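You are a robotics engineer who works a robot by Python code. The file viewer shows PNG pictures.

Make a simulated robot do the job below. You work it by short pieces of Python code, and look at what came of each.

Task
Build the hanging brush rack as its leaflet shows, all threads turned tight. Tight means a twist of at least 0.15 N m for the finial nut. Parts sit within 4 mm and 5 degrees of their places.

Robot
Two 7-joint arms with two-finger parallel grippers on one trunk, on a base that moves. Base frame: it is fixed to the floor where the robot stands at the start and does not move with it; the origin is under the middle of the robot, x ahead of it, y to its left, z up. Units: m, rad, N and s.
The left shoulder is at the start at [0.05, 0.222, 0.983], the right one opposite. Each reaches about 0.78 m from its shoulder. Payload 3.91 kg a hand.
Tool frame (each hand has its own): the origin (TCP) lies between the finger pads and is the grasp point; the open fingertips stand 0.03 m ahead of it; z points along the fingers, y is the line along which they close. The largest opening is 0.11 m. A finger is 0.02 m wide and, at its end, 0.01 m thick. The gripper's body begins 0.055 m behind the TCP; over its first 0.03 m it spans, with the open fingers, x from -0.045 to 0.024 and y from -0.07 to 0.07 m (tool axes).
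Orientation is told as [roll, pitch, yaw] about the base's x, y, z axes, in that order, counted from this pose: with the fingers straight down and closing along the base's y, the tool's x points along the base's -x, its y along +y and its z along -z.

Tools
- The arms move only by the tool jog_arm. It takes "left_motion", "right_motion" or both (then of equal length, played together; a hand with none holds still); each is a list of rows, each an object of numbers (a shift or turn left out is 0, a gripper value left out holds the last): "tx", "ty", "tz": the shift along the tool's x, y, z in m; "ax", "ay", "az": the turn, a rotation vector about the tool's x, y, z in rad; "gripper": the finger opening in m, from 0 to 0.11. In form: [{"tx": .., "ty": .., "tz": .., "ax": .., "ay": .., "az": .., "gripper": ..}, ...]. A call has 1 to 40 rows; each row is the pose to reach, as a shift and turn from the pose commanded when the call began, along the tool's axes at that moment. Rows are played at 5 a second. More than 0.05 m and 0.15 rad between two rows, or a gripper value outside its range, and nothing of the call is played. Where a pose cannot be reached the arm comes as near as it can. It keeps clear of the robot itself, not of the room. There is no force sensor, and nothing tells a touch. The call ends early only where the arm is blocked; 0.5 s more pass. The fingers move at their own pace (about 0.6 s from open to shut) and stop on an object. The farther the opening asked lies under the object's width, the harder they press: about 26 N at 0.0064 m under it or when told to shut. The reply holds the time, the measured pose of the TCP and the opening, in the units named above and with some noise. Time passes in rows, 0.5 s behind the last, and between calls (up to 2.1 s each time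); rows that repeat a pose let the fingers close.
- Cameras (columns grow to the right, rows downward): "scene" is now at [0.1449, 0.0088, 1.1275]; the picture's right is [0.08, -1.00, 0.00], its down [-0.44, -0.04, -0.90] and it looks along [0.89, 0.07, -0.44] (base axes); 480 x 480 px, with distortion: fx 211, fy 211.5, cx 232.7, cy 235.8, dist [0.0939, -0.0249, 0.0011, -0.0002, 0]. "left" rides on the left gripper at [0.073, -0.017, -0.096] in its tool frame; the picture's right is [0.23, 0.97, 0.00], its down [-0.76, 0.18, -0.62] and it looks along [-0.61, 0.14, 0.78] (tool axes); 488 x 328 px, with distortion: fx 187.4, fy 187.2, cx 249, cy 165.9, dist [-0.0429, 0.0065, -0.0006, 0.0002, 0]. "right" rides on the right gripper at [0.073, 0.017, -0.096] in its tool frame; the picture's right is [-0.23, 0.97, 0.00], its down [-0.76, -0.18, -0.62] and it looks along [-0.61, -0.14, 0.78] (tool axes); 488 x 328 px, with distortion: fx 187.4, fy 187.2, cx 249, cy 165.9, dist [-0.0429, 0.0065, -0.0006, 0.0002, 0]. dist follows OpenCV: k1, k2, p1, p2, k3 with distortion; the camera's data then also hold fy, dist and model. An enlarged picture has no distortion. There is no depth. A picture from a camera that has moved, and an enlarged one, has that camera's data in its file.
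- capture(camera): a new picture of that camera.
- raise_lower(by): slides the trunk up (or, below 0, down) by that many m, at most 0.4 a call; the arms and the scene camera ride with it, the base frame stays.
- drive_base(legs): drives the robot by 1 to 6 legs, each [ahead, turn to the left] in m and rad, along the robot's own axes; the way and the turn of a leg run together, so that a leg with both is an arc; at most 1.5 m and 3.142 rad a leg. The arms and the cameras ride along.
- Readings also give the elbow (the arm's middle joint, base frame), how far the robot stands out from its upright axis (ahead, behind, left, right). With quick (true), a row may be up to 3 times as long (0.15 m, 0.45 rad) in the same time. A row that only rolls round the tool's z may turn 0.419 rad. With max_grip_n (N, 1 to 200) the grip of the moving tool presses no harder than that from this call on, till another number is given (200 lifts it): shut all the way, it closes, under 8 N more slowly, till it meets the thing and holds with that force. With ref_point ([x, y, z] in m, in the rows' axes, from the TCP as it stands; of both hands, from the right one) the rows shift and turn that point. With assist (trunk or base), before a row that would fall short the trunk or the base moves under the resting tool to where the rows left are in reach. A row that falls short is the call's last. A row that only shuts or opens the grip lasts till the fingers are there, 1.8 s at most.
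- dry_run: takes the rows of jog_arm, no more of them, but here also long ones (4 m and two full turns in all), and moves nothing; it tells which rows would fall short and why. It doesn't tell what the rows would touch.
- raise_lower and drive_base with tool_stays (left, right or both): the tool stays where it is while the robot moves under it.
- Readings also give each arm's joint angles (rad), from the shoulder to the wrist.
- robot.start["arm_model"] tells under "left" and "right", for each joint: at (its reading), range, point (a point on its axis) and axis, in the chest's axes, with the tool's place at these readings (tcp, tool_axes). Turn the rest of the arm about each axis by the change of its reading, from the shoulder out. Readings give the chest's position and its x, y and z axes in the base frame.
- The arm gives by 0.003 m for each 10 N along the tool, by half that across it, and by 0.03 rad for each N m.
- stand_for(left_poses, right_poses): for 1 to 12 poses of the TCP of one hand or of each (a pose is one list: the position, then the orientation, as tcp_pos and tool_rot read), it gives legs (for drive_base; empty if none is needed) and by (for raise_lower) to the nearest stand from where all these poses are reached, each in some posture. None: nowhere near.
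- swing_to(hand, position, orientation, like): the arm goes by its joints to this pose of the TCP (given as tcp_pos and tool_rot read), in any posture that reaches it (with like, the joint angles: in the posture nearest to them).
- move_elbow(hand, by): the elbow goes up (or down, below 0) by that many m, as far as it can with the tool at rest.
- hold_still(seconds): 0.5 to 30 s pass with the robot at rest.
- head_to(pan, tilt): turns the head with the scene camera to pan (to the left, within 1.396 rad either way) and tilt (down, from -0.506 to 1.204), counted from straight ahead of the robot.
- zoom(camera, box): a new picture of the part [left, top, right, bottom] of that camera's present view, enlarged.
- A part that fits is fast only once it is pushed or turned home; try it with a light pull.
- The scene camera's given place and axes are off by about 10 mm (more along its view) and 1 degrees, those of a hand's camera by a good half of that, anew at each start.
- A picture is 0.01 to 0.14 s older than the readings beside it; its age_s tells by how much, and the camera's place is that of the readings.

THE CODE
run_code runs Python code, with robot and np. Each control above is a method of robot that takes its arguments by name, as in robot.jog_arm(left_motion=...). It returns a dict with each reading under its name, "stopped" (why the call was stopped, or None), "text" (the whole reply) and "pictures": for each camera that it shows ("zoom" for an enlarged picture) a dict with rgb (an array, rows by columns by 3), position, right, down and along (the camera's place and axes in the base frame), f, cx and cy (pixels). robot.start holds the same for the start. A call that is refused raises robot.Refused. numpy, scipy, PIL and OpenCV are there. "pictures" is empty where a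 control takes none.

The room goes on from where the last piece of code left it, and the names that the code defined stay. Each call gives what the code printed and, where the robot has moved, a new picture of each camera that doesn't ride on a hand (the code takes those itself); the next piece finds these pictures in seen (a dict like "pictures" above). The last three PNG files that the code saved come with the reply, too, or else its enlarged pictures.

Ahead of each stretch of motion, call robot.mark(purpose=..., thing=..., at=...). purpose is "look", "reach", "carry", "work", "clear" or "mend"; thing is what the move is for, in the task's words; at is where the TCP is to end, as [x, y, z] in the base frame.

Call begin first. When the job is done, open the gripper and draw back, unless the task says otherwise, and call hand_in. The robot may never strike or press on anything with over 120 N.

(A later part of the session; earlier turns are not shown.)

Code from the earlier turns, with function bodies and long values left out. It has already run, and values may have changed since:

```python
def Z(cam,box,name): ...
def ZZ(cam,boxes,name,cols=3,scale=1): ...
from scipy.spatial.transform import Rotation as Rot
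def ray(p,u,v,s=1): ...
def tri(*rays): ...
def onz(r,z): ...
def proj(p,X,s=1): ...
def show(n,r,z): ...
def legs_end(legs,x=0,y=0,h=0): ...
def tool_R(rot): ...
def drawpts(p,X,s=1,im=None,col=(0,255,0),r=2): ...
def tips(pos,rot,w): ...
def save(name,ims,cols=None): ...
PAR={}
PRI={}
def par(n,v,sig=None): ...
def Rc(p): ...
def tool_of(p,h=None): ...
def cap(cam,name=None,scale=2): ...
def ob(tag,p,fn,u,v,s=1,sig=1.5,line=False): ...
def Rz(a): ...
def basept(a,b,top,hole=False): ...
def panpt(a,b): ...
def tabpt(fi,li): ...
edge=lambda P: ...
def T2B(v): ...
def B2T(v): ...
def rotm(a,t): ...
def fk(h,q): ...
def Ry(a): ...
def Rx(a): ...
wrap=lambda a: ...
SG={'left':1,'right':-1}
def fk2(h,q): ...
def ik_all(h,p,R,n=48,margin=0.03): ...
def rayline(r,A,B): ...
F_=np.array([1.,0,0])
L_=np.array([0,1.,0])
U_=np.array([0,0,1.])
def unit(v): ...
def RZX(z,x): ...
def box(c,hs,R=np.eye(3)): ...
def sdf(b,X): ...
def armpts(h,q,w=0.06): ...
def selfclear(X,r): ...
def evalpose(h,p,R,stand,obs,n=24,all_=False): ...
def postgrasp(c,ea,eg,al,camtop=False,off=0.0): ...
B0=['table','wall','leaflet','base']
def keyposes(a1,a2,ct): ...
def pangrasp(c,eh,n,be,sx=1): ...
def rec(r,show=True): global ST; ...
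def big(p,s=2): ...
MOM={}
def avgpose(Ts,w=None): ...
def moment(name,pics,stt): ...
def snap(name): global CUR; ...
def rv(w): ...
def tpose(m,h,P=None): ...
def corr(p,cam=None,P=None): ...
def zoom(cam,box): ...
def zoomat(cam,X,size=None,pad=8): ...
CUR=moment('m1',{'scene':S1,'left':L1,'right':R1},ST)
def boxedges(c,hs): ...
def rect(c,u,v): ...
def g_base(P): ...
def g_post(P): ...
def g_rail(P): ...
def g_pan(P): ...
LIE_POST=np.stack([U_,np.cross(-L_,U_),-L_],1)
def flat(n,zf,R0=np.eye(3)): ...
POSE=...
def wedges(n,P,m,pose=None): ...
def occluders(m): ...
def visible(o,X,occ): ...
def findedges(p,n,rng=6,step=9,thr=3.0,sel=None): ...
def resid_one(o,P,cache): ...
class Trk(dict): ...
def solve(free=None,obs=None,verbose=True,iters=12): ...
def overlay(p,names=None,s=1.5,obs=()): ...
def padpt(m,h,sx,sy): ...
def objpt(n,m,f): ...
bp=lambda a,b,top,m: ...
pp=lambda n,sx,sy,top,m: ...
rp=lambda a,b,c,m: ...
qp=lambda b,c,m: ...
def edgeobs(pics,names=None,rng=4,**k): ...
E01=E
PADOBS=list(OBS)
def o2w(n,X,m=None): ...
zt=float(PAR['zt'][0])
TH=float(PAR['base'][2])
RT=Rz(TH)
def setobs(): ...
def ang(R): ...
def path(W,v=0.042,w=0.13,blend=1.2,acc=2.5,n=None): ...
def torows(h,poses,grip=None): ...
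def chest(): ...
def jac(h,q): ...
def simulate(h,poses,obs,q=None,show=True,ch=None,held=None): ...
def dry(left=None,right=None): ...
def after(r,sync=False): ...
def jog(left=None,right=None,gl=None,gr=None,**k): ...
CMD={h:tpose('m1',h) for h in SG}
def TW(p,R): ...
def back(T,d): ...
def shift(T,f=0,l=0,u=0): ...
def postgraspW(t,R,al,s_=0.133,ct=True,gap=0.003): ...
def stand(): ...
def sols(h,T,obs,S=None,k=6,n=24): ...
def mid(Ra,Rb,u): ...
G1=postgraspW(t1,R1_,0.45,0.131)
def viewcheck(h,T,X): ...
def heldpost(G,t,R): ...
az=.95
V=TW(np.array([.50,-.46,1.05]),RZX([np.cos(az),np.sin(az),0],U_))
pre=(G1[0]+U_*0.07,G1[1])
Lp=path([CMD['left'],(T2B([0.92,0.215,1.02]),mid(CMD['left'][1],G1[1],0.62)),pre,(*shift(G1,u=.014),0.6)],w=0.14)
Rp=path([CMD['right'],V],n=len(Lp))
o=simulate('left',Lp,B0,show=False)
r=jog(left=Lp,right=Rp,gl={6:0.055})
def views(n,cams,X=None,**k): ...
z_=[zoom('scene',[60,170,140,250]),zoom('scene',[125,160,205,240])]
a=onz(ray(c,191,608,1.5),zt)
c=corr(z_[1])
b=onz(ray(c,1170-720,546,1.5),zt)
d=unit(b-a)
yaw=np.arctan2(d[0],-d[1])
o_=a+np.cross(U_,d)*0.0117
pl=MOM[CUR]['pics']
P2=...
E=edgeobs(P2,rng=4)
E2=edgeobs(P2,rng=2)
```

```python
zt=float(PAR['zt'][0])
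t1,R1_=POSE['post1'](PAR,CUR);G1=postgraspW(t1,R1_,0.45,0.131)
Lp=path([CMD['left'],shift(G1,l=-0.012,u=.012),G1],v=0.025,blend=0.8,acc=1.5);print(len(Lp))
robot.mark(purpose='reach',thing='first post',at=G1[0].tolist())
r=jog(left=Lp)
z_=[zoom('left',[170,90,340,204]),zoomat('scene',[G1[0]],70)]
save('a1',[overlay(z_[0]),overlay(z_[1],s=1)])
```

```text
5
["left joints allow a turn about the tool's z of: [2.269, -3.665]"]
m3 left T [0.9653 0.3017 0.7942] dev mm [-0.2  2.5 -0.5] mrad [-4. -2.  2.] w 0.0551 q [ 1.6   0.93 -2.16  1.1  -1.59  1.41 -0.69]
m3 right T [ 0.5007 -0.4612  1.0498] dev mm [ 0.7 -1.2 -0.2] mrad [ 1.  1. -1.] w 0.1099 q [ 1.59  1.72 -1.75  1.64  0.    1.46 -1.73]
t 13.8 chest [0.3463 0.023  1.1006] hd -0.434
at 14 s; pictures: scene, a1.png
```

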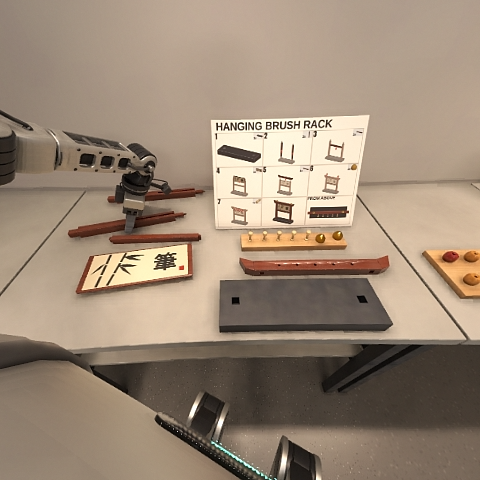

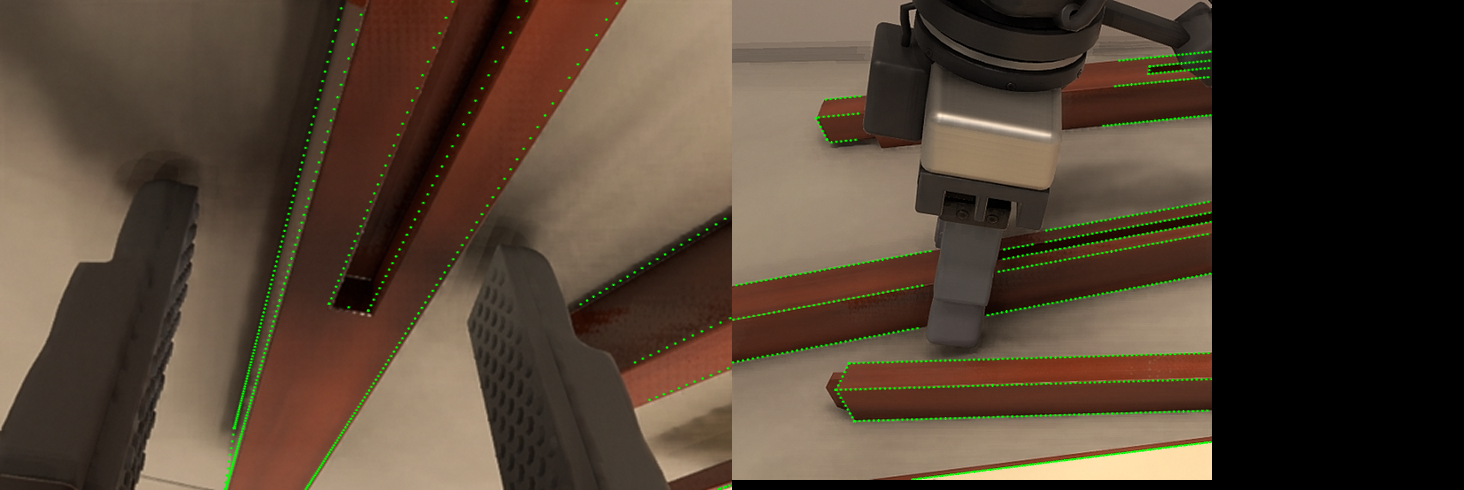

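```python
r=jog(left=[CMD['left']],gl=0.0)
def inhand(n,h,key,sig=(.003,.001,.003,.01,.04,.01)):
    t,R=POSE[n](PAR,CUR);tp,tR=tpose(CUR,h);t0_=tR.T@(t-tp);R0_=tR.T@R
    par(key,np.zeros(6),sig)
    def fn(P,m):
        tp,tR=tpose(m,h,P);e=P[key];D=rv(e[3:])
        return tp+tR@(D@t0_+e[:3]),tR@D@R0_
    POSE[n]=fn
inhand('post1','left','h1')
def rel(n,h):
    t,R=POSE[n](PAR,CUR);tp,tR=tpose(CUR,h);return tR.T@(t-tp),tR.T@R
def toolfor(n,h,t,R):
    a,A=rel(n,h);tR=R@A.T;return t-tR@a,tR
def basehole(sg):
    t,R=POSE['base'](PAR,CUR);return t+R@np.array([0,sg*PAR['based'][3],PAR['based'][2]]),R@np.stack([-sg*L_,sg*F_,U_],1)
hR,UPR=basehole(-1);hL,UPL=basehole(1)
HV=toolfor('post1','left',hR+U_*0.035,UPR)
Cp=path([CMD['left'],(G1[0]+T2B([-.015,0,.08]),mid(G1[1],HV[1],.05),.8),(T2B([.78,0.10,1.0]),mid(G1[1],HV[1],.6)),shift(HV,u=.035),(*HV,.45)])
print(len(Cp));simulate('left',Cp,B0+['holder'],held=heldpost(G1,t1,R1_));dry(left=Cp)
```

```text
["left joints allow a turn about the tool's z of: [2.269, -3.665]"]
m4 left T [0.9658 0.3003 0.7939] dev mm [ 0.3  1.1 -0.8] mrad [-4. -3.  1.] w 0.0239 q [ 1.6   0.93 -2.16  1.1  -1.59  1.41 -0.69]
m4 right T [ 0.5007 -0.4612  1.0498] dev mm [ 0.7 -1.2 -0.2] mrad [ 1.  1. -0.] w 0.1099 q [ 1.59  1.72 -1.75  1.64  0.    1.46 -1.73]
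t 14.3 chest [0.3463 0.023  1.1006] hd -0.434
23
l 0 [ 1.62  0.94 -2.16  1.13 -1.6   1.43 -0.69]  table 0.006 elb [0.75 0.34 1.1 ]
l 4 [ 1.9   1.2  -2.07  1.54 -1.54  1.57 -0.61]  leaflet 0.057 elb [0.71 0.4  1.13]
l 8 [ 2.04  1.4  -1.91  2.02 -1.3   1.41 -0.39]  table 0.071 elb [0.66 0.44 1.13]
l 12 [ 2.01  1.24 -1.86  2.26 -1.28  0.94 -0.08]  base 0.056 elb [0.7  0.41 1.14]
l 16 [ 1.89  0.76 -1.85  2.2  -1.85  0.52  0.57]  base 0.034 elb [0.76 0.29 1.17]
l 20 [ 1.58  0.44 -1.69  2.   -2.43  0.53  0.94]  base 0.015 elb [0.78 0.19 1.1 ]
l 22 [ 1.53  0.42 -1.69  1.98 -2.49  0.53  0.94]  base 0.002 elb [0.78 0.18 1.09]
dry: every row is in reach
at 14 s; pictures: scene
```

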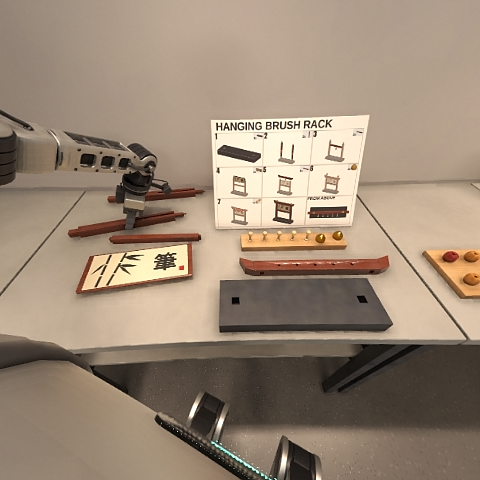

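```python
HV=toolfor('post1','left',hR+U_*0.036,UPR)
Cp=path([CMD['left'],(G1[0]+T2B([-.015,0,.085]),mid(G1[1],HV[1],.05),.8),(T2B([.78,0.10,1.015]),mid(G1[1],HV[1],.6)),shift(HV,u=.04),(*HV,.45)])
robot.mark(purpose='carry',thing='first post',at=HV[0].tolist())
r=jog(left=Cp)
def postviews(n,hole):
    t,R=POSE[n](PAR,CUR);lo=[hole+U_*.06,hole-U_*.02];hi=[t+R[:,2]*.24,t+R[:,2]*.31]
    return [zoomat('scene',lo,60),zoomat('scene',hi,70),zoomat('right',lo,80),zoomat('right',hi,80),zoomat('left',lo,90),zoom('left',[150,0,400,168])]
Pv=postviews('post1',hR)
save('a1',[overlay(p,s=1) for p in Pv],3)
```

```text
["left joints allow a turn about the tool's z of: [4.538, -3.316]"]
m5 left T [ 0.6812 -0.2598  0.9723] dev mm [-1.6 -1.6 -0.7] mrad [3. 0. 0.] w 0.0237 q [ 1.53  0.42 -1.67  1.98 -2.46  0.54  0.92]
m5 right T [ 0.5006 -0.4613  1.0496] dev mm [ 0.6 -1.3 -0.4] mrad [1. 1. 0.] w 0.1099 q [ 1.59  1.72 -1.74  1.64  0.    1.46 -1.72]
t 19.5 chest [0.3459 0.023  1.0964] hd -0.434
at 20 s; pictures: scene, a1.png
```

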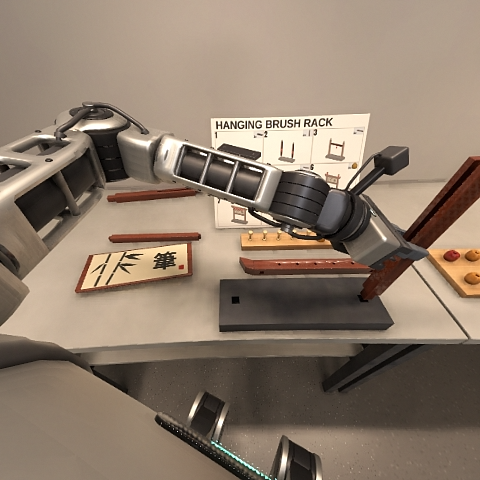

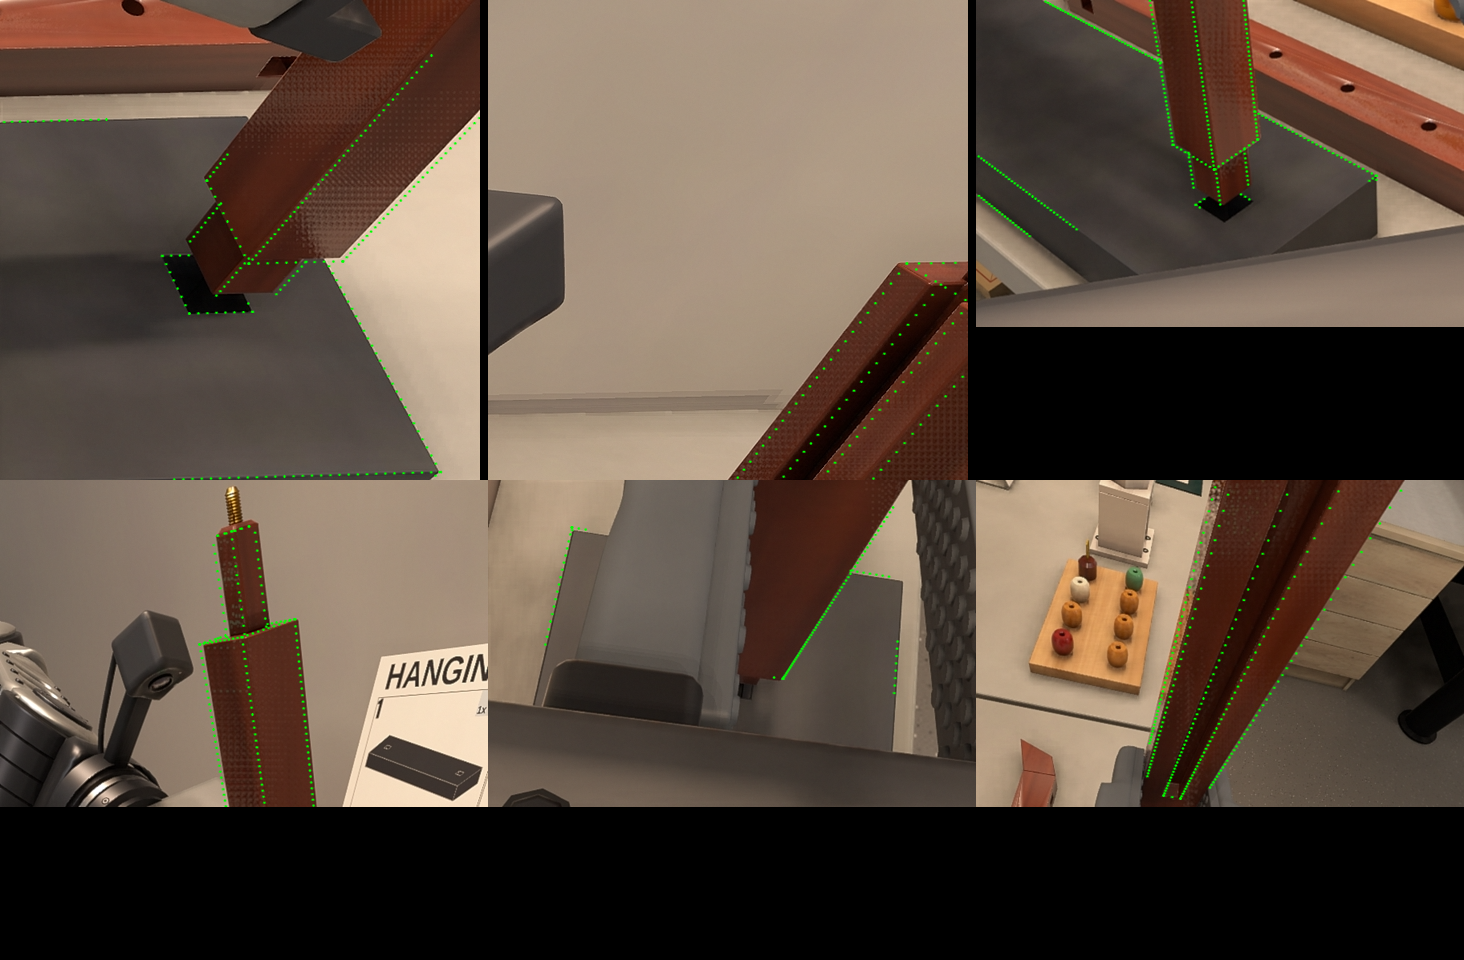

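```python
def mfree(): return [CUR+'left',CUR+'right',CUR+'scene']
def fit(pics,names,free,rngs=(6,3,2),verbose=None):
    for i,rg in enumerate(rngs):
        E=edgeobs(pics,names,rg);solve(free=free+mfree(),obs=E,verbose=(verbose if verbose is not None else free) if i==len(rngs)-1 else False)
    return E
def posterr(n,sg):
    h_,Rr=basehole(sg);t,R=POSE[n](PAR,CUR);tip=t-R[:,2]*PAR['postd'][3]
    print('tip-hole mm',(B2T(tip-h_)*1e3).round(2),'shoulder',(B2T(t-h_)*1e3).round(2),'rot mrad',(B2T(Rot.from_matrix(R@Rr.T).as_rotvec())*1e3).round(1))
    return tip-h_,R@Rr.T
Pv+=[zoom('scene',[210,270,285,345])]
E5=fit(Pv,['post1','base'],['h1']);posterr('post1',-1)
print([PAR[k] for k in mfree()])
Pz=[zoomat('scene',[hR+U_*.012],30),zoomat('right',[hR+U_*.012],40)]
save('a1',[overlay(Pz[0],s=1.3),overlay(Pz[1],s=1.7)])
```

```text
n 555 med|r| 0.22 outl 0.01
h1 [ 0.0002 -0.0006 -0.0007  0.0063 -0.0023 -0.0031] +- [0.0002 0.0001 0.0002 0.0022 0.0008 0.0011]
tip-hole mm [-0.55 -1.08  9.37] shoulder [-0.56 -1.21 35.06] rot mrad [ 5.1 -0.6  7.3]
[array([ 0.0003, -0.0009, -0.0006,  0.0002, -0.0011,  0.0001]), array([ 0.0003,  0.0007, -0.0006,  0.0005,  0.0005,  0.0001]), array([ 0.0002,  0.0004, -0.0001, -0.0009,  0.0003, -0.0006])]
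at 20 s; pictures: a1.png
```

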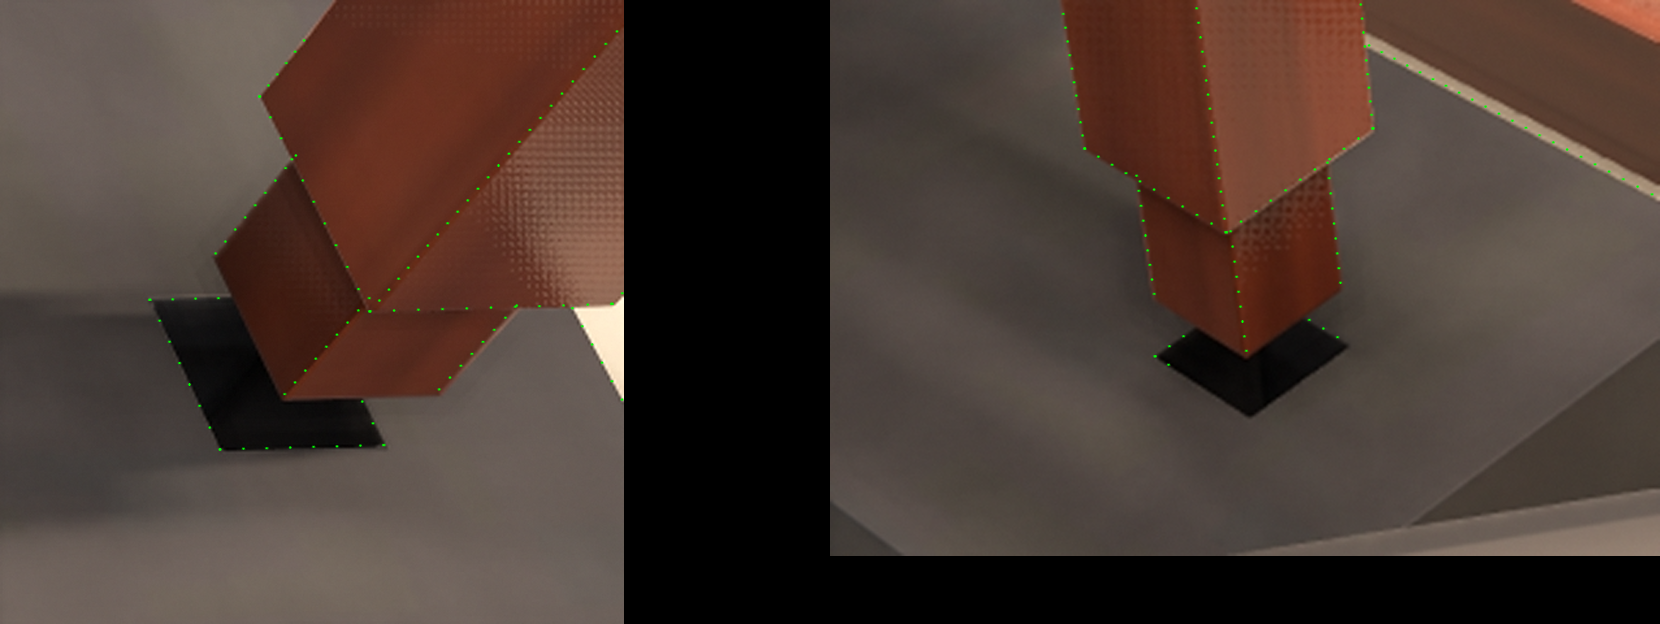

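```python
def moved(n,h,t,R):
    """commanded tool pose that brings held thing n from its measured pose to (t,R)"""
    t0_,R0_=POSE[n](PAR,CUR);D=R@R0_.T
    return t+D@(CMD[h][0]-t0_),D@CMD[h][1]
A=moved('post1','left',hR+U_*0.031,UPR);Bq=shift(A,u=-0.0105)
robot.mark(purpose='carry',thing='first post',at=shift(A,u=-.031)[0].tolist())
r=jog(left=[A,shift(A,u=-.003),shift(A,u=-.007),Bq])
Pv=postviews('post1',hR);fit(Pv,['post1','base'],['h1']);posterr('post1',-1)
save('a1',[overlay(Pv[0],s=1),overlay(Pv[2],s=1.4)])
```

```text
["left joints allow a turn about the tool's z of: [4.538, -3.316]"]
m6 left T [ 0.6828 -0.2559  0.9584] dev mm [-0.8  0.4  0.1] mrad [-2.  1. -2.] w 0.0237 q [ 1.48  0.44 -1.67  1.98 -2.5   0.52  0.91]
m6 right T [ 0.5006 -0.4612  1.0495] dev mm [ 0.6 -1.2 -0.5] mrad [ 1.  1. -1.] w 0.1099 q [ 1.59  1.72 -1.74  1.64  0.    1.46 -1.72]
t 20.8 chest [0.3458 0.023  1.0964] hd -0.434
n 497 med|r| 0.26 outl 0.0
h1 [-0.0007 -0.0007 -0.0005  0.004   0.0013 -0.0035] +- [0.0003 0.0001 0.0002 0.002  0.0008 0.0011]
tip-hole mm [-0.12  0.38 -4.19] shoulder [-0.03  0.62 21.49] rot mrad [-9.3  3.4 -3.7]
at 21 s; pictures: scene, a1.png
```

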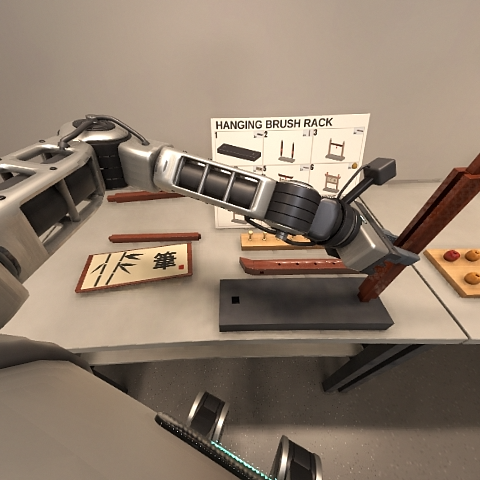

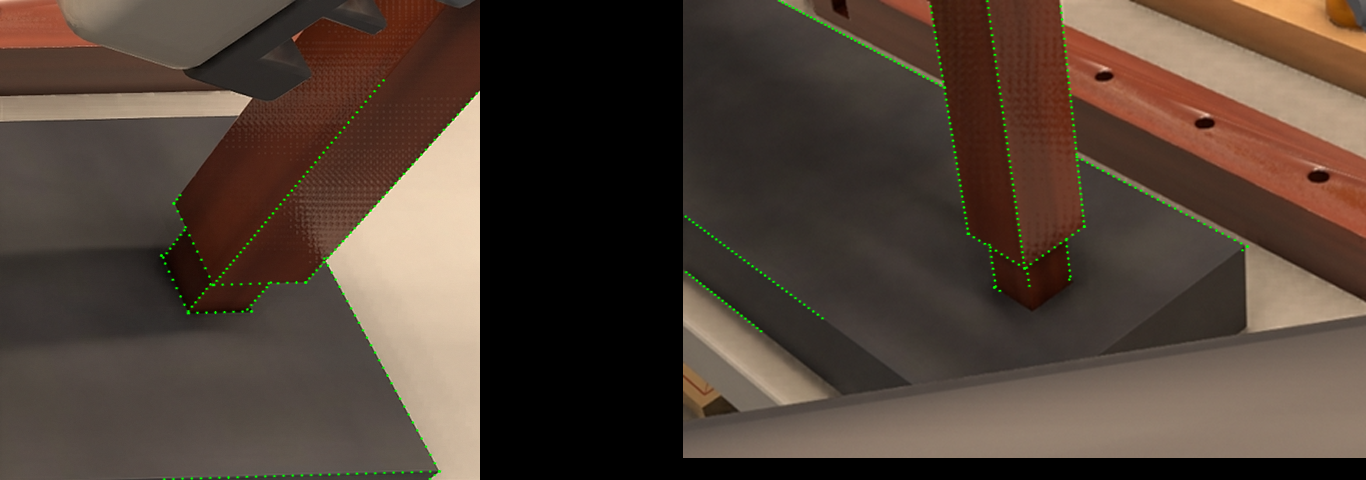

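```python
def blendpose(A,B,u): return (A[0]*(1-u)+B[0]*u,mid(A[1],B[1],u))
A=moved('post1','left',hR+U_*0.0215,UPR);A=blendpose(CMD['left'],A,0.5)
robot.mark(purpose='work',thing='first post',at=shift(A,u=-.024)[0].tolist())
r=jog(left=[shift(A,u=-u) for u in(.004,.010,.016,.021,.0245)])
PRI['h1'][1][:]=(.004,.001,.004,.01,.04,.01)
Pv=postviews('post1',hR);fit(Pv,['post1','base'],['h1']);posterr('post1',-1)
Pz=[zoomat('scene',[hR+U_*.008],35),zoomat('right',[hR+U_*.008],40)]
save('a1',[overlay(Pz[0],s=1),overlay(Pz[1],s=1.4)])
```

```text
["left joints allow a turn about the tool's z of: [4.363, -3.316]"]
m7 left T [ 0.6841 -0.2566  0.9379] dev mm [0.8 0.6 4. ] mrad [-3.  4. -6.] w 0.0237 q [ 1.42  0.43 -1.67  1.96 -2.55  0.5   0.9 ]
m7 right T [ 0.5005 -0.461   1.0499] dev mm [ 0.5 -1.  -0.1] mrad [0. 1. 0.] w 0.1099 q [ 1.59  1.72 -1.74  1.64  0.    1.46 -1.72]
t 22.0 chest [0.3455 0.0233 1.0965] hd -0.434
n 475 med|r| 0.24 outl 0.01
h1 [-0.0008 -0.0008 -0.0004 -0.001   0.0043 -0.004 ] +- [0.0002 0.0001 0.0002 0.0021 0.0007 0.0011]
tip-hole mm [ -0.3   -0.04 -25.14] shoulder [-0.12  0.17  0.54] rot mrad [ -8.3   6.9 -11. ]
at 22 s; pictures: scene, a1.png
```

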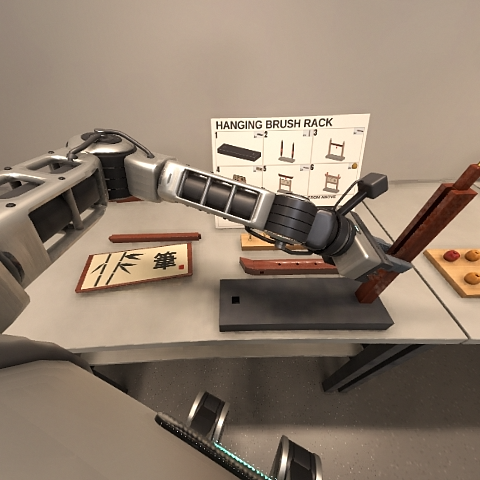

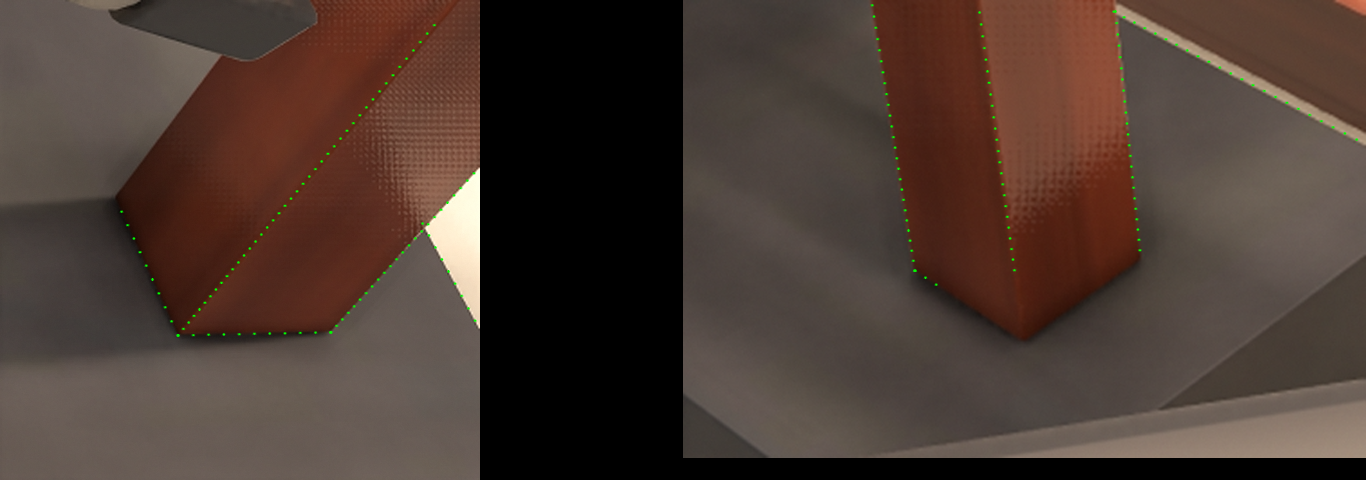

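```python
def armpts(h,q,w=0.06):
    p,R,S,E,W,R3,R4=fk2(h,q)
    A=[(S+(E-S)*t,0.05) for t in(.4,.6,.8,1)]+[(E+(W-E)*t,0.042) for t in(.15,.3,.45,.6,.75,.88)]+[(W,0.043),(W+R[:,2]*.04,.036),(W+R[:,2]*.07,.036)]
    G=[([x,y,z],.005) for x in(-.019,.019) for y in(-.055,-.02,.02,.055) for z in(-.06,-.10)]+[([-.04,y,z],.005) for y in(-.012,.012) for z in(-.085,-.125)]+[([.082,-.019*SG[h],-.108],.021)]
    A+=[(p+R@np.array(g),r) for g,r in G]
    return np.array([a for a,r in A]),np.array([r for a,r in A])
def cagepose(t,R,g=0.35,s_=0.130):
    ea=R[:,2];n=np.cross(U_,ea);z=np.sin(g)*n-np.cos(g)*U_
    C=t+ea*s_+n*0.0011+U_*(0.0126-0.0117);return C-z*0.03,RZX(z,-ea)
t2,R2_=POSE['post2'](PAR,CUR);CG=cagepose(t2,R2_);print(B2T(CG[0]))
out=back(CMD['left'],0.06)
Lp=path([CMD['left'],(*out,.7),(T2B([.83,.1,.98]),mid(out[1],CG[1],.55)),(*back(CG,.09),1),(*back(CG,.028),.6)],w=.14)
Lp=[CMD['left']]+Lp;print(len(Lp))
o=simulate('left',Lp,B0+['holder']);dry(left=Lp)
R2n=RT@Rz(-0.1)@LIE_POST;t2n=T2B([.985,.33,zt+.0117])-R2n[:,2]*.13
CG2=cagepose(t2n,R2n);G2=postgraspW(t2n,R2n,0.85,0.13,ct=False)
o=simulate('left',path([Lp[-1],CG])+path([CG,CG2])+path([CG2,G2]),B0,q=o[-1][0]);qG2=o[-1][0]
HL=postgraspW(hL+U_*.036,UPL,.85,.13,ct=False);print(B2T(HL[0]))
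print(Rot.from_matrix(G2[1].T@HL[1]).as_rotvec())
```

```text
[1.1018 0.2618 0.8011]
30
l 0 [ 1.41  0.43 -1.67  1.95 -2.56  0.51  0.9 ]  base 0.135 elb [0.78 0.19 1.05]
l 6 [ 1.25  0.86 -1.48  2.35 -2.69  0.7   1.19]  base 0.16 elb [0.75 0.31 1.03]
l 12 [ 1.48  1.34 -1.67  2.51 -2.77  0.85  1.97] ERR self 0.171 elb [0.68 0.43 1.09]
l 18 [ 1.63  1.5  -1.69  2.29 -2.33  1.01  2.22]  leaflet 0.154 elb [0.64 0.46 1.1 ]
l 24 [ 1.58  1.17 -1.69  1.4  -1.86  1.13  2.29]  wall 0.093 elb [0.72 0.39 1.1 ]
l 29 [ 1.43  0.91 -1.67  0.82 -1.67  1.05  2.11]  wall 0.029 elb [0.76 0.32 1.07]
dry: left hand would fall short: row 11, 12, 13, 14, 15, 16, 17 (row 11: joint 4 at its end (1 is at the shoulder); short by 0.015 m and 0.07 rad; another posture of the arm reaches the last pose; with assist the robot looks for a place from which the rows are in reach)
l 0 [ 1.4   0.87 -1.67  0.74 -1.65  1.02  2.07]  wall 0.025 elb [0.76 0.31 1.06]
l 1 [ 1.36  0.82 -1.66  0.65 -1.62  1.    2.02]  wall 0.02 elb [0.76 0.3  1.05]
l 3 [ 1.37  1.   -1.68  0.93 -1.67  0.97  2.09]  wall 0.05 elb [0.74 0.35 1.06]
l 6 [ 1.36  1.39 -1.71  1.43 -1.73  0.9   2.04]  table 0.073 elb [0.67 0.44 1.08]
l 9 [ 1.37  1.38 -1.72  1.46 -1.83  0.98  2.11]  table 0.073 elb [0.67 0.43 1.08]
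l 12 [ 1.41  1.17 -1.79  1.39 -2.04  1.31  2.28]  table 0.067 elb [0.71 0.39 1.07]
l 15 [ 1.39  0.93 -1.88  1.19 -2.13  1.57  2.32]  table 0.055 elb [0.75 0.33 1.06]
l 17 [ 1.37  0.85 -1.9   1.11 -2.15  1.63  2.31]  table 0.051 elb [0.76 0.31 1.05]
[ 0.6825 -0.0286  0.9825]
[-0.1982 -0.1075  3.0634]
at 22 s; pictures: scene
```

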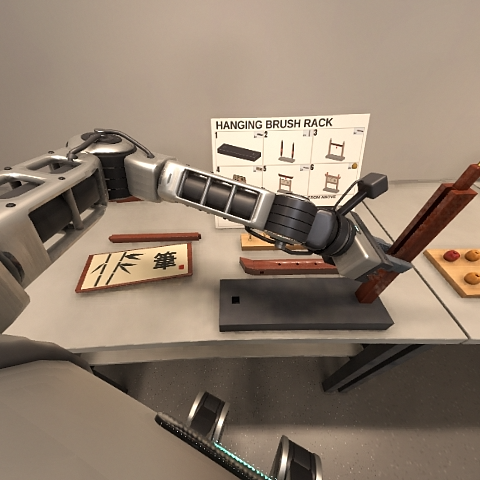

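```python
out=(CMD['left'][0]+T2B([.005,.055,.03]),CMD['left'][1])
Lp=path([CMD['left'],(*out,.7),(T2B([.80,-.08,.99]),mid(out[1],CG[1],.3)),(T2B([.93,.16,.95]),mid(out[1],CG[1],.7)),(*back(CG,.08),1),(*back(CG,.028),.6)],w=.143)
print(len(Lp));o=simulate('left',Lp,B0+['holder']);tx=robot.dry_run(left_motion=torows('left',Lp))['text'];print(tx)
ok=tx=='every row is in reach' and min(a[3] for a in o)>0.02
if ok:
    t,R=POSE['post1'](PAR,CUR)
    robot.mark(purpose='clear',thing='first post',at=out[0].tolist())
    r=jog(left=[shift(CMD['left'],u=.003)],gl=0.05)
```

```text
29
l 0 [ 1.41  0.45 -1.67  1.97 -2.56  0.51  0.9 ]  base 0.138 elb [0.78 0.19 1.05]
l 5 [ 1.33  0.8  -1.51  2.26 -2.61  0.65  1.15]  self 0.167 elb [0.76 0.3  1.05]
l 10 [ 1.18  1.08 -1.28  2.37 -2.66  0.89  1.67]  self 0.17 elb [0.72 0.37 1.04]
l 15 [ 1.12  1.38 -1.19  2.31 -2.47  0.97  2.05]  leaflet 0.148 elb [0.67 0.44 1.07]
l 20 [ 1.15  1.36 -1.16  1.89 -2.16  1.12  2.2 ]  leaflet 0.115 elb [0.67 0.43 1.07]
l 25 [ 1.22  1.   -1.15  1.06 -2.    1.26  2.15]  wall 0.05 elb [0.74 0.35 1.04]
l 28 [ 1.2   0.89 -1.16  0.82 -1.99  1.19  2.07]  wall 0.029 elb [0.75 0.32 1.03]
every row is in reach
["left joints allow a turn about the tool's z of: [4.363, -3.316]"]
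m8 left T [ 0.6842 -0.2567  0.9372] dev mm [0.8 0.6 0.3] mrad [-3. -4.  3.] w 0.0496 q [ 1.41  0.43 -1.66  1.96 -2.57  0.52  0.9 ]
m8 right T [ 0.5008 -0.4612  1.0497] dev mm [ 0.8 -1.2 -0.3] mrad [1. 1. 0.] w 0.1099 q [ 1.59  1.72 -1.74  1.64  0.    1.46 -1.72]
t 22.8 chest [0.3459 0.0231 1.0964] hd -0.434
at 23 s; pictures: scene
```

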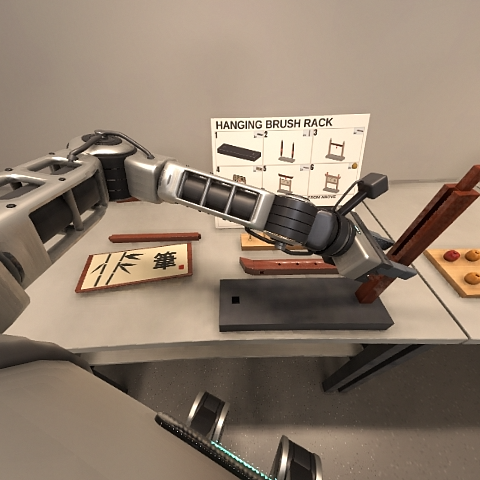

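```python
def onbase(key,t0_,R0_,sig=(.002,.002,.003,.02,.02,.03)):
    par(key,np.zeros(6),sig)
    def fn(P,m):
        t,R=POSE['base'](P,m);e=P[key];return t+R@(np.array(t0_(P))+e[:3]),R@rv(e[3:])@R0_
    return fn
POSE['post1']=onbase('sR',lambda P:[0,-P['based'][3],P['based'][2]],np.stack([L_,-F_,U_],1))
Pv=postviews('post1',hR)+[zoom('scene',[210,270,285,345])];fit(Pv,['post1','base'],['sR'])
robot.mark(purpose='reach',thing='second post',at=CG[0].tolist())
r=jog(left=Lp,gl={12:0.036})
z_=[zoom('left',[150,60,350,194]),zoomat('scene',[CG[0]],70),zoom('left',[170,0,370,134])]
save('a1',[overlay(z_[0]),overlay(z_[1],s=1)])
```

```text
n 634 med|r| 0.27 outl 0.0
sR [-0.     -0.      0.0002 -0.0015 -0.0006 -0.0014] +- [0.0001 0.0001 0.0001 0.0007 0.0006 0.0019]
["left joints allow a turn about the tool's z of: [5.061, -0.873]"]
m9 left T [1.0921 0.2595 0.8283] dev mm [-0.2 -1.   0.8] mrad [-0. -1. -3.] w 0.0358 q [ 1.21  0.89 -1.17  0.83 -1.98  1.19  2.08]
m9 right T [ 0.501  -0.4612  1.0492] dev mm [ 1.  -1.2 -0.8] mrad [1. 1. 1.] w 0.1099 q [ 1.59  1.72 -1.74  1.65  0.    1.46 -1.72]
t 29.0 chest [0.3464 0.0229 1.0946] hd -0.434
at 29 s; pictures: scene, a1.png
```

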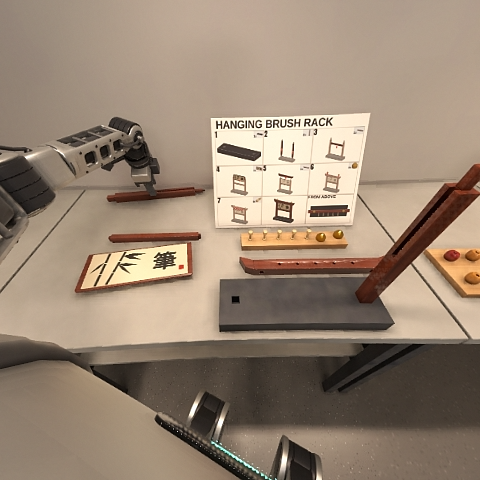

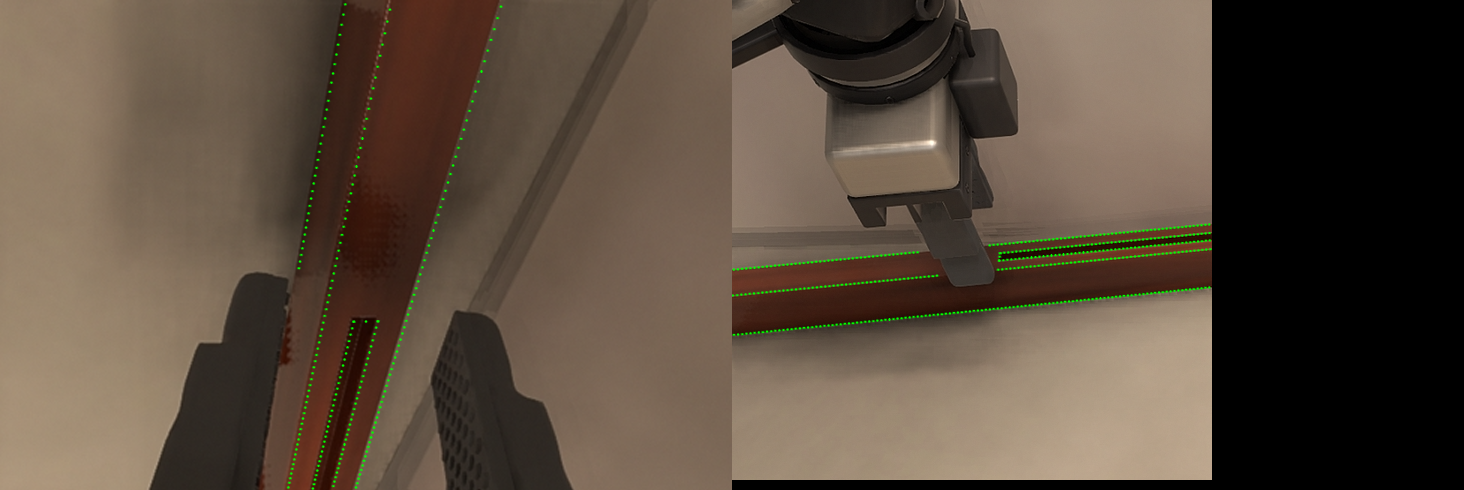

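```python
Lp=path([CMD['left'],shift(CG,u=-0.0003)],v=0.014,acc=1.2)
r=jog(left=Lp+[Lp[-1]],gl={-1:0.0},max_grip_n=10)
z_=[zoom('left',[150,60,350,194]),zoomat('scene',[CG[0]],70),zoom('left',[170,0,370,134])]
save('a1',[overlay(z_[0]),overlay(z_[1],s=1)])
```

```text
["left joints allow a turn about the tool's z of: [4.887, -1.047]"]
m10 left T [1.1026 0.2617 0.8025] dev mm [ 0.8 -0.1  1.6] mrad [-2.  1. -3.] w 0.0267 q [ 1.2   0.81 -1.17  0.65 -1.96  1.12  1.99]
m10 right T [ 0.5008 -0.4611  1.0493] dev mm [ 0.8 -1.1 -0.7] mrad [ 2.  2. -0.] w 0.1099 q [ 1.59  1.72 -1.74  1.65  0.    1.46 -1.72]
t 31.1 chest [0.3462 0.023  1.0946] hd -0.434
at 31 s; pictures: scene, a1.png
```

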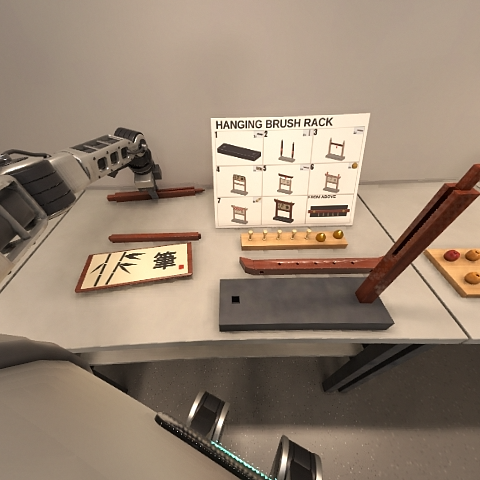

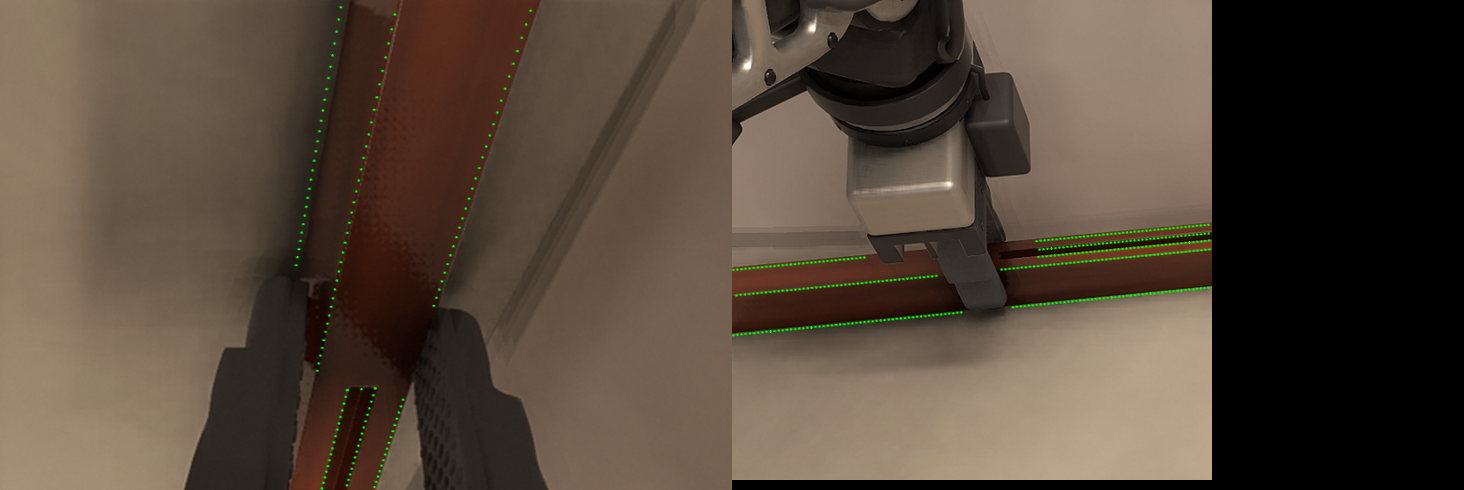

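```python
Lp=path([CMD['left'],shift(CG2,u=0.001)],v=0.028,acc=2);print(len(Lp))
robot.mark(purpose='carry',thing='second post',at=CG2[0].tolist())
r=jog(left=Lp)
par('post2b',[t2n[0],t2n[1],TH-0.1],.05);POSE['post2']=flat('post2b',lambda P:P['postd'][0],LIE_POST)
z_=[zoom('left',[150,60,350,194]),zoom('left',[170,0,370,134]),zoomat('scene',o2w('post2',[[0,0,-.03],[0,0,.13]])),zoomat('scene',o2w('post2',[[0,0,.13],[0,0,.31]])),zoomat('right',o2w('post2',[[0,0,-.03],[0,0,.31]]))]
save('a1',[overlay(p,s=1) for p in z_],3)
```

```text
8
["left joints allow a turn about the tool's z of: [4.887, -0.873]"]
m11 left T [0.978  0.3318 0.8039] dev mm [2.1 0.9 1.9] mrad [-4. -3. -0.] w 0.0257 q [ 0.88  1.42 -1.16  1.46 -1.79  0.97  2.  ]
m11 right T [ 0.5007 -0.4612  1.0493] dev mm [ 0.7 -1.2 -0.7] mrad [1. 1. 1.] w 0.1099 q [ 1.59  1.72 -1.74  1.65  0.    1.46 -1.72]
t 33.0 chest [0.3461 0.0229 1.0946] hd -0.434
at 33 s; pictures: scene, a1.png
```

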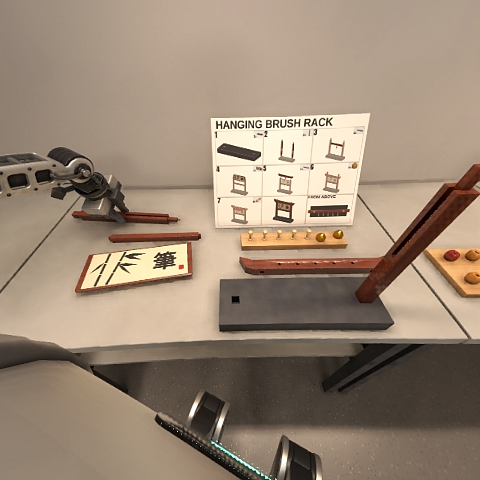

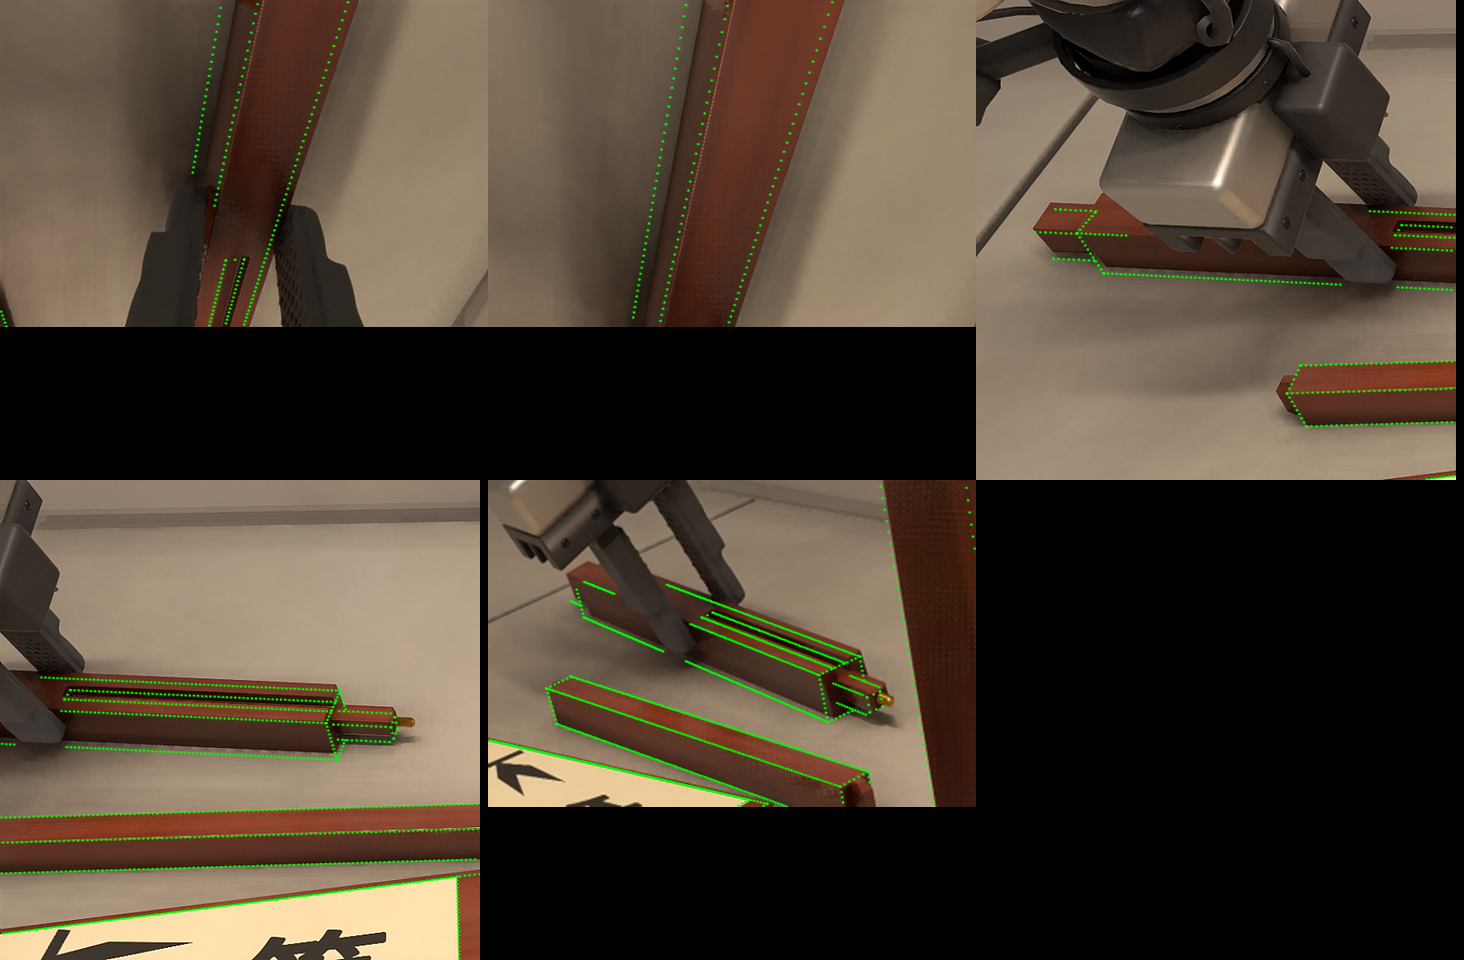

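```python
def rpath(W,ref,**k):
    ref=np.array(ref,float)
    return [(p-R@ref,R) for p,R in path([(w[0]+w[1]@ref,)+tuple(w[1:]) for w in W],**k)]
t2n_=t2n+T2B([.002,.001,0]);G2=postgraspW(t2n_,R2n,0.85,0.13,ct=False)
tipM=(CMD['left'][0]+CMD['left'][1][:,2]*.03+G2[0]+G2[1][:,2]*.03)/2+U_*.004;RM=mid(CMD['left'][1],G2[1],.5)
Lp=rpath([CMD['left'],(tipM-RM[:,2]*.03,RM),G2],[0,0,.03],w=.135,acc=2)
print(len(Lp),[round(min((p+R@np.array([x,y,.03]))[2] for x in(-.01,.01) for y in(-.033,.033))-zt,4) for p,R in Lp])
robot.mark(purpose='reach',thing='second post',at=G2[0].tolist())
r=jog(left=[CMD['left']]+Lp,gl=0.046,max_grip_n=200)
z_=[zoom('left',[150,60,350,194]),zoom('left',[170,0,370,134]),zoomat('scene',o2w('post2',[[0,0,-.03],[0,0,.13]])),zoomat('scene',o2w('post2',[[0,0,.13],[0,0,.31]])),zoomat('right',o2w('post2',[[0,0,-.03],[0,0,.31]]))]
PAR['post2b'][:2]=t2n_[:2]
fit(z_,['post2','rail','pan'],['post2b'],(7,4,2))
tp,tR=tpose(CUR,'left');a,A=rel('post2','left');print('grip at',-(A.T@a),A.T@np.array([0,1,0]))
save('a1',[overlay(p,s=1) for p in z_[:1]+z_[2:4]],3)
```

```text
9 [np.float64(0.0025), np.float64(0.0033), np.float64(0.0042), np.float64(0.0049), np.float64(0.0051), np.float64(0.0046), np.float64(0.0038), np.float64(0.0032), np.float64(0.003)]
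["left joints allow a turn about the tool's z of: [5.236, -0.873]"]
m12 left T [0.9849 0.3081 0.7906] dev mm [ 0.1 -0.5  0. ] mrad [-2.  3.  1.] w 0.0458 q [ 1.09  0.87 -1.38  1.1  -2.47  1.77  2.17]
m12 right T [ 0.5009 -0.4611  1.0493] dev mm [ 0.9 -1.1 -0.7] mrad [1. 2. 0.] w 0.1099 q [ 1.59  1.72 -1.74  1.65  0.    1.46 -1.72]
t 36.1 chest [0.3463 0.023  1.0946] hd -0.434
n 568 med|r| 0.24 outl 0.01
post2b [ 0.9526  0.5502 -0.0076] +- [0.0001 0.0001 0.0006]
grip at [ 0.0187 -0.0009  0.1536] [-0.0033 -1.     -0.0013]
at 36 s; pictures: scene, a1.png
```

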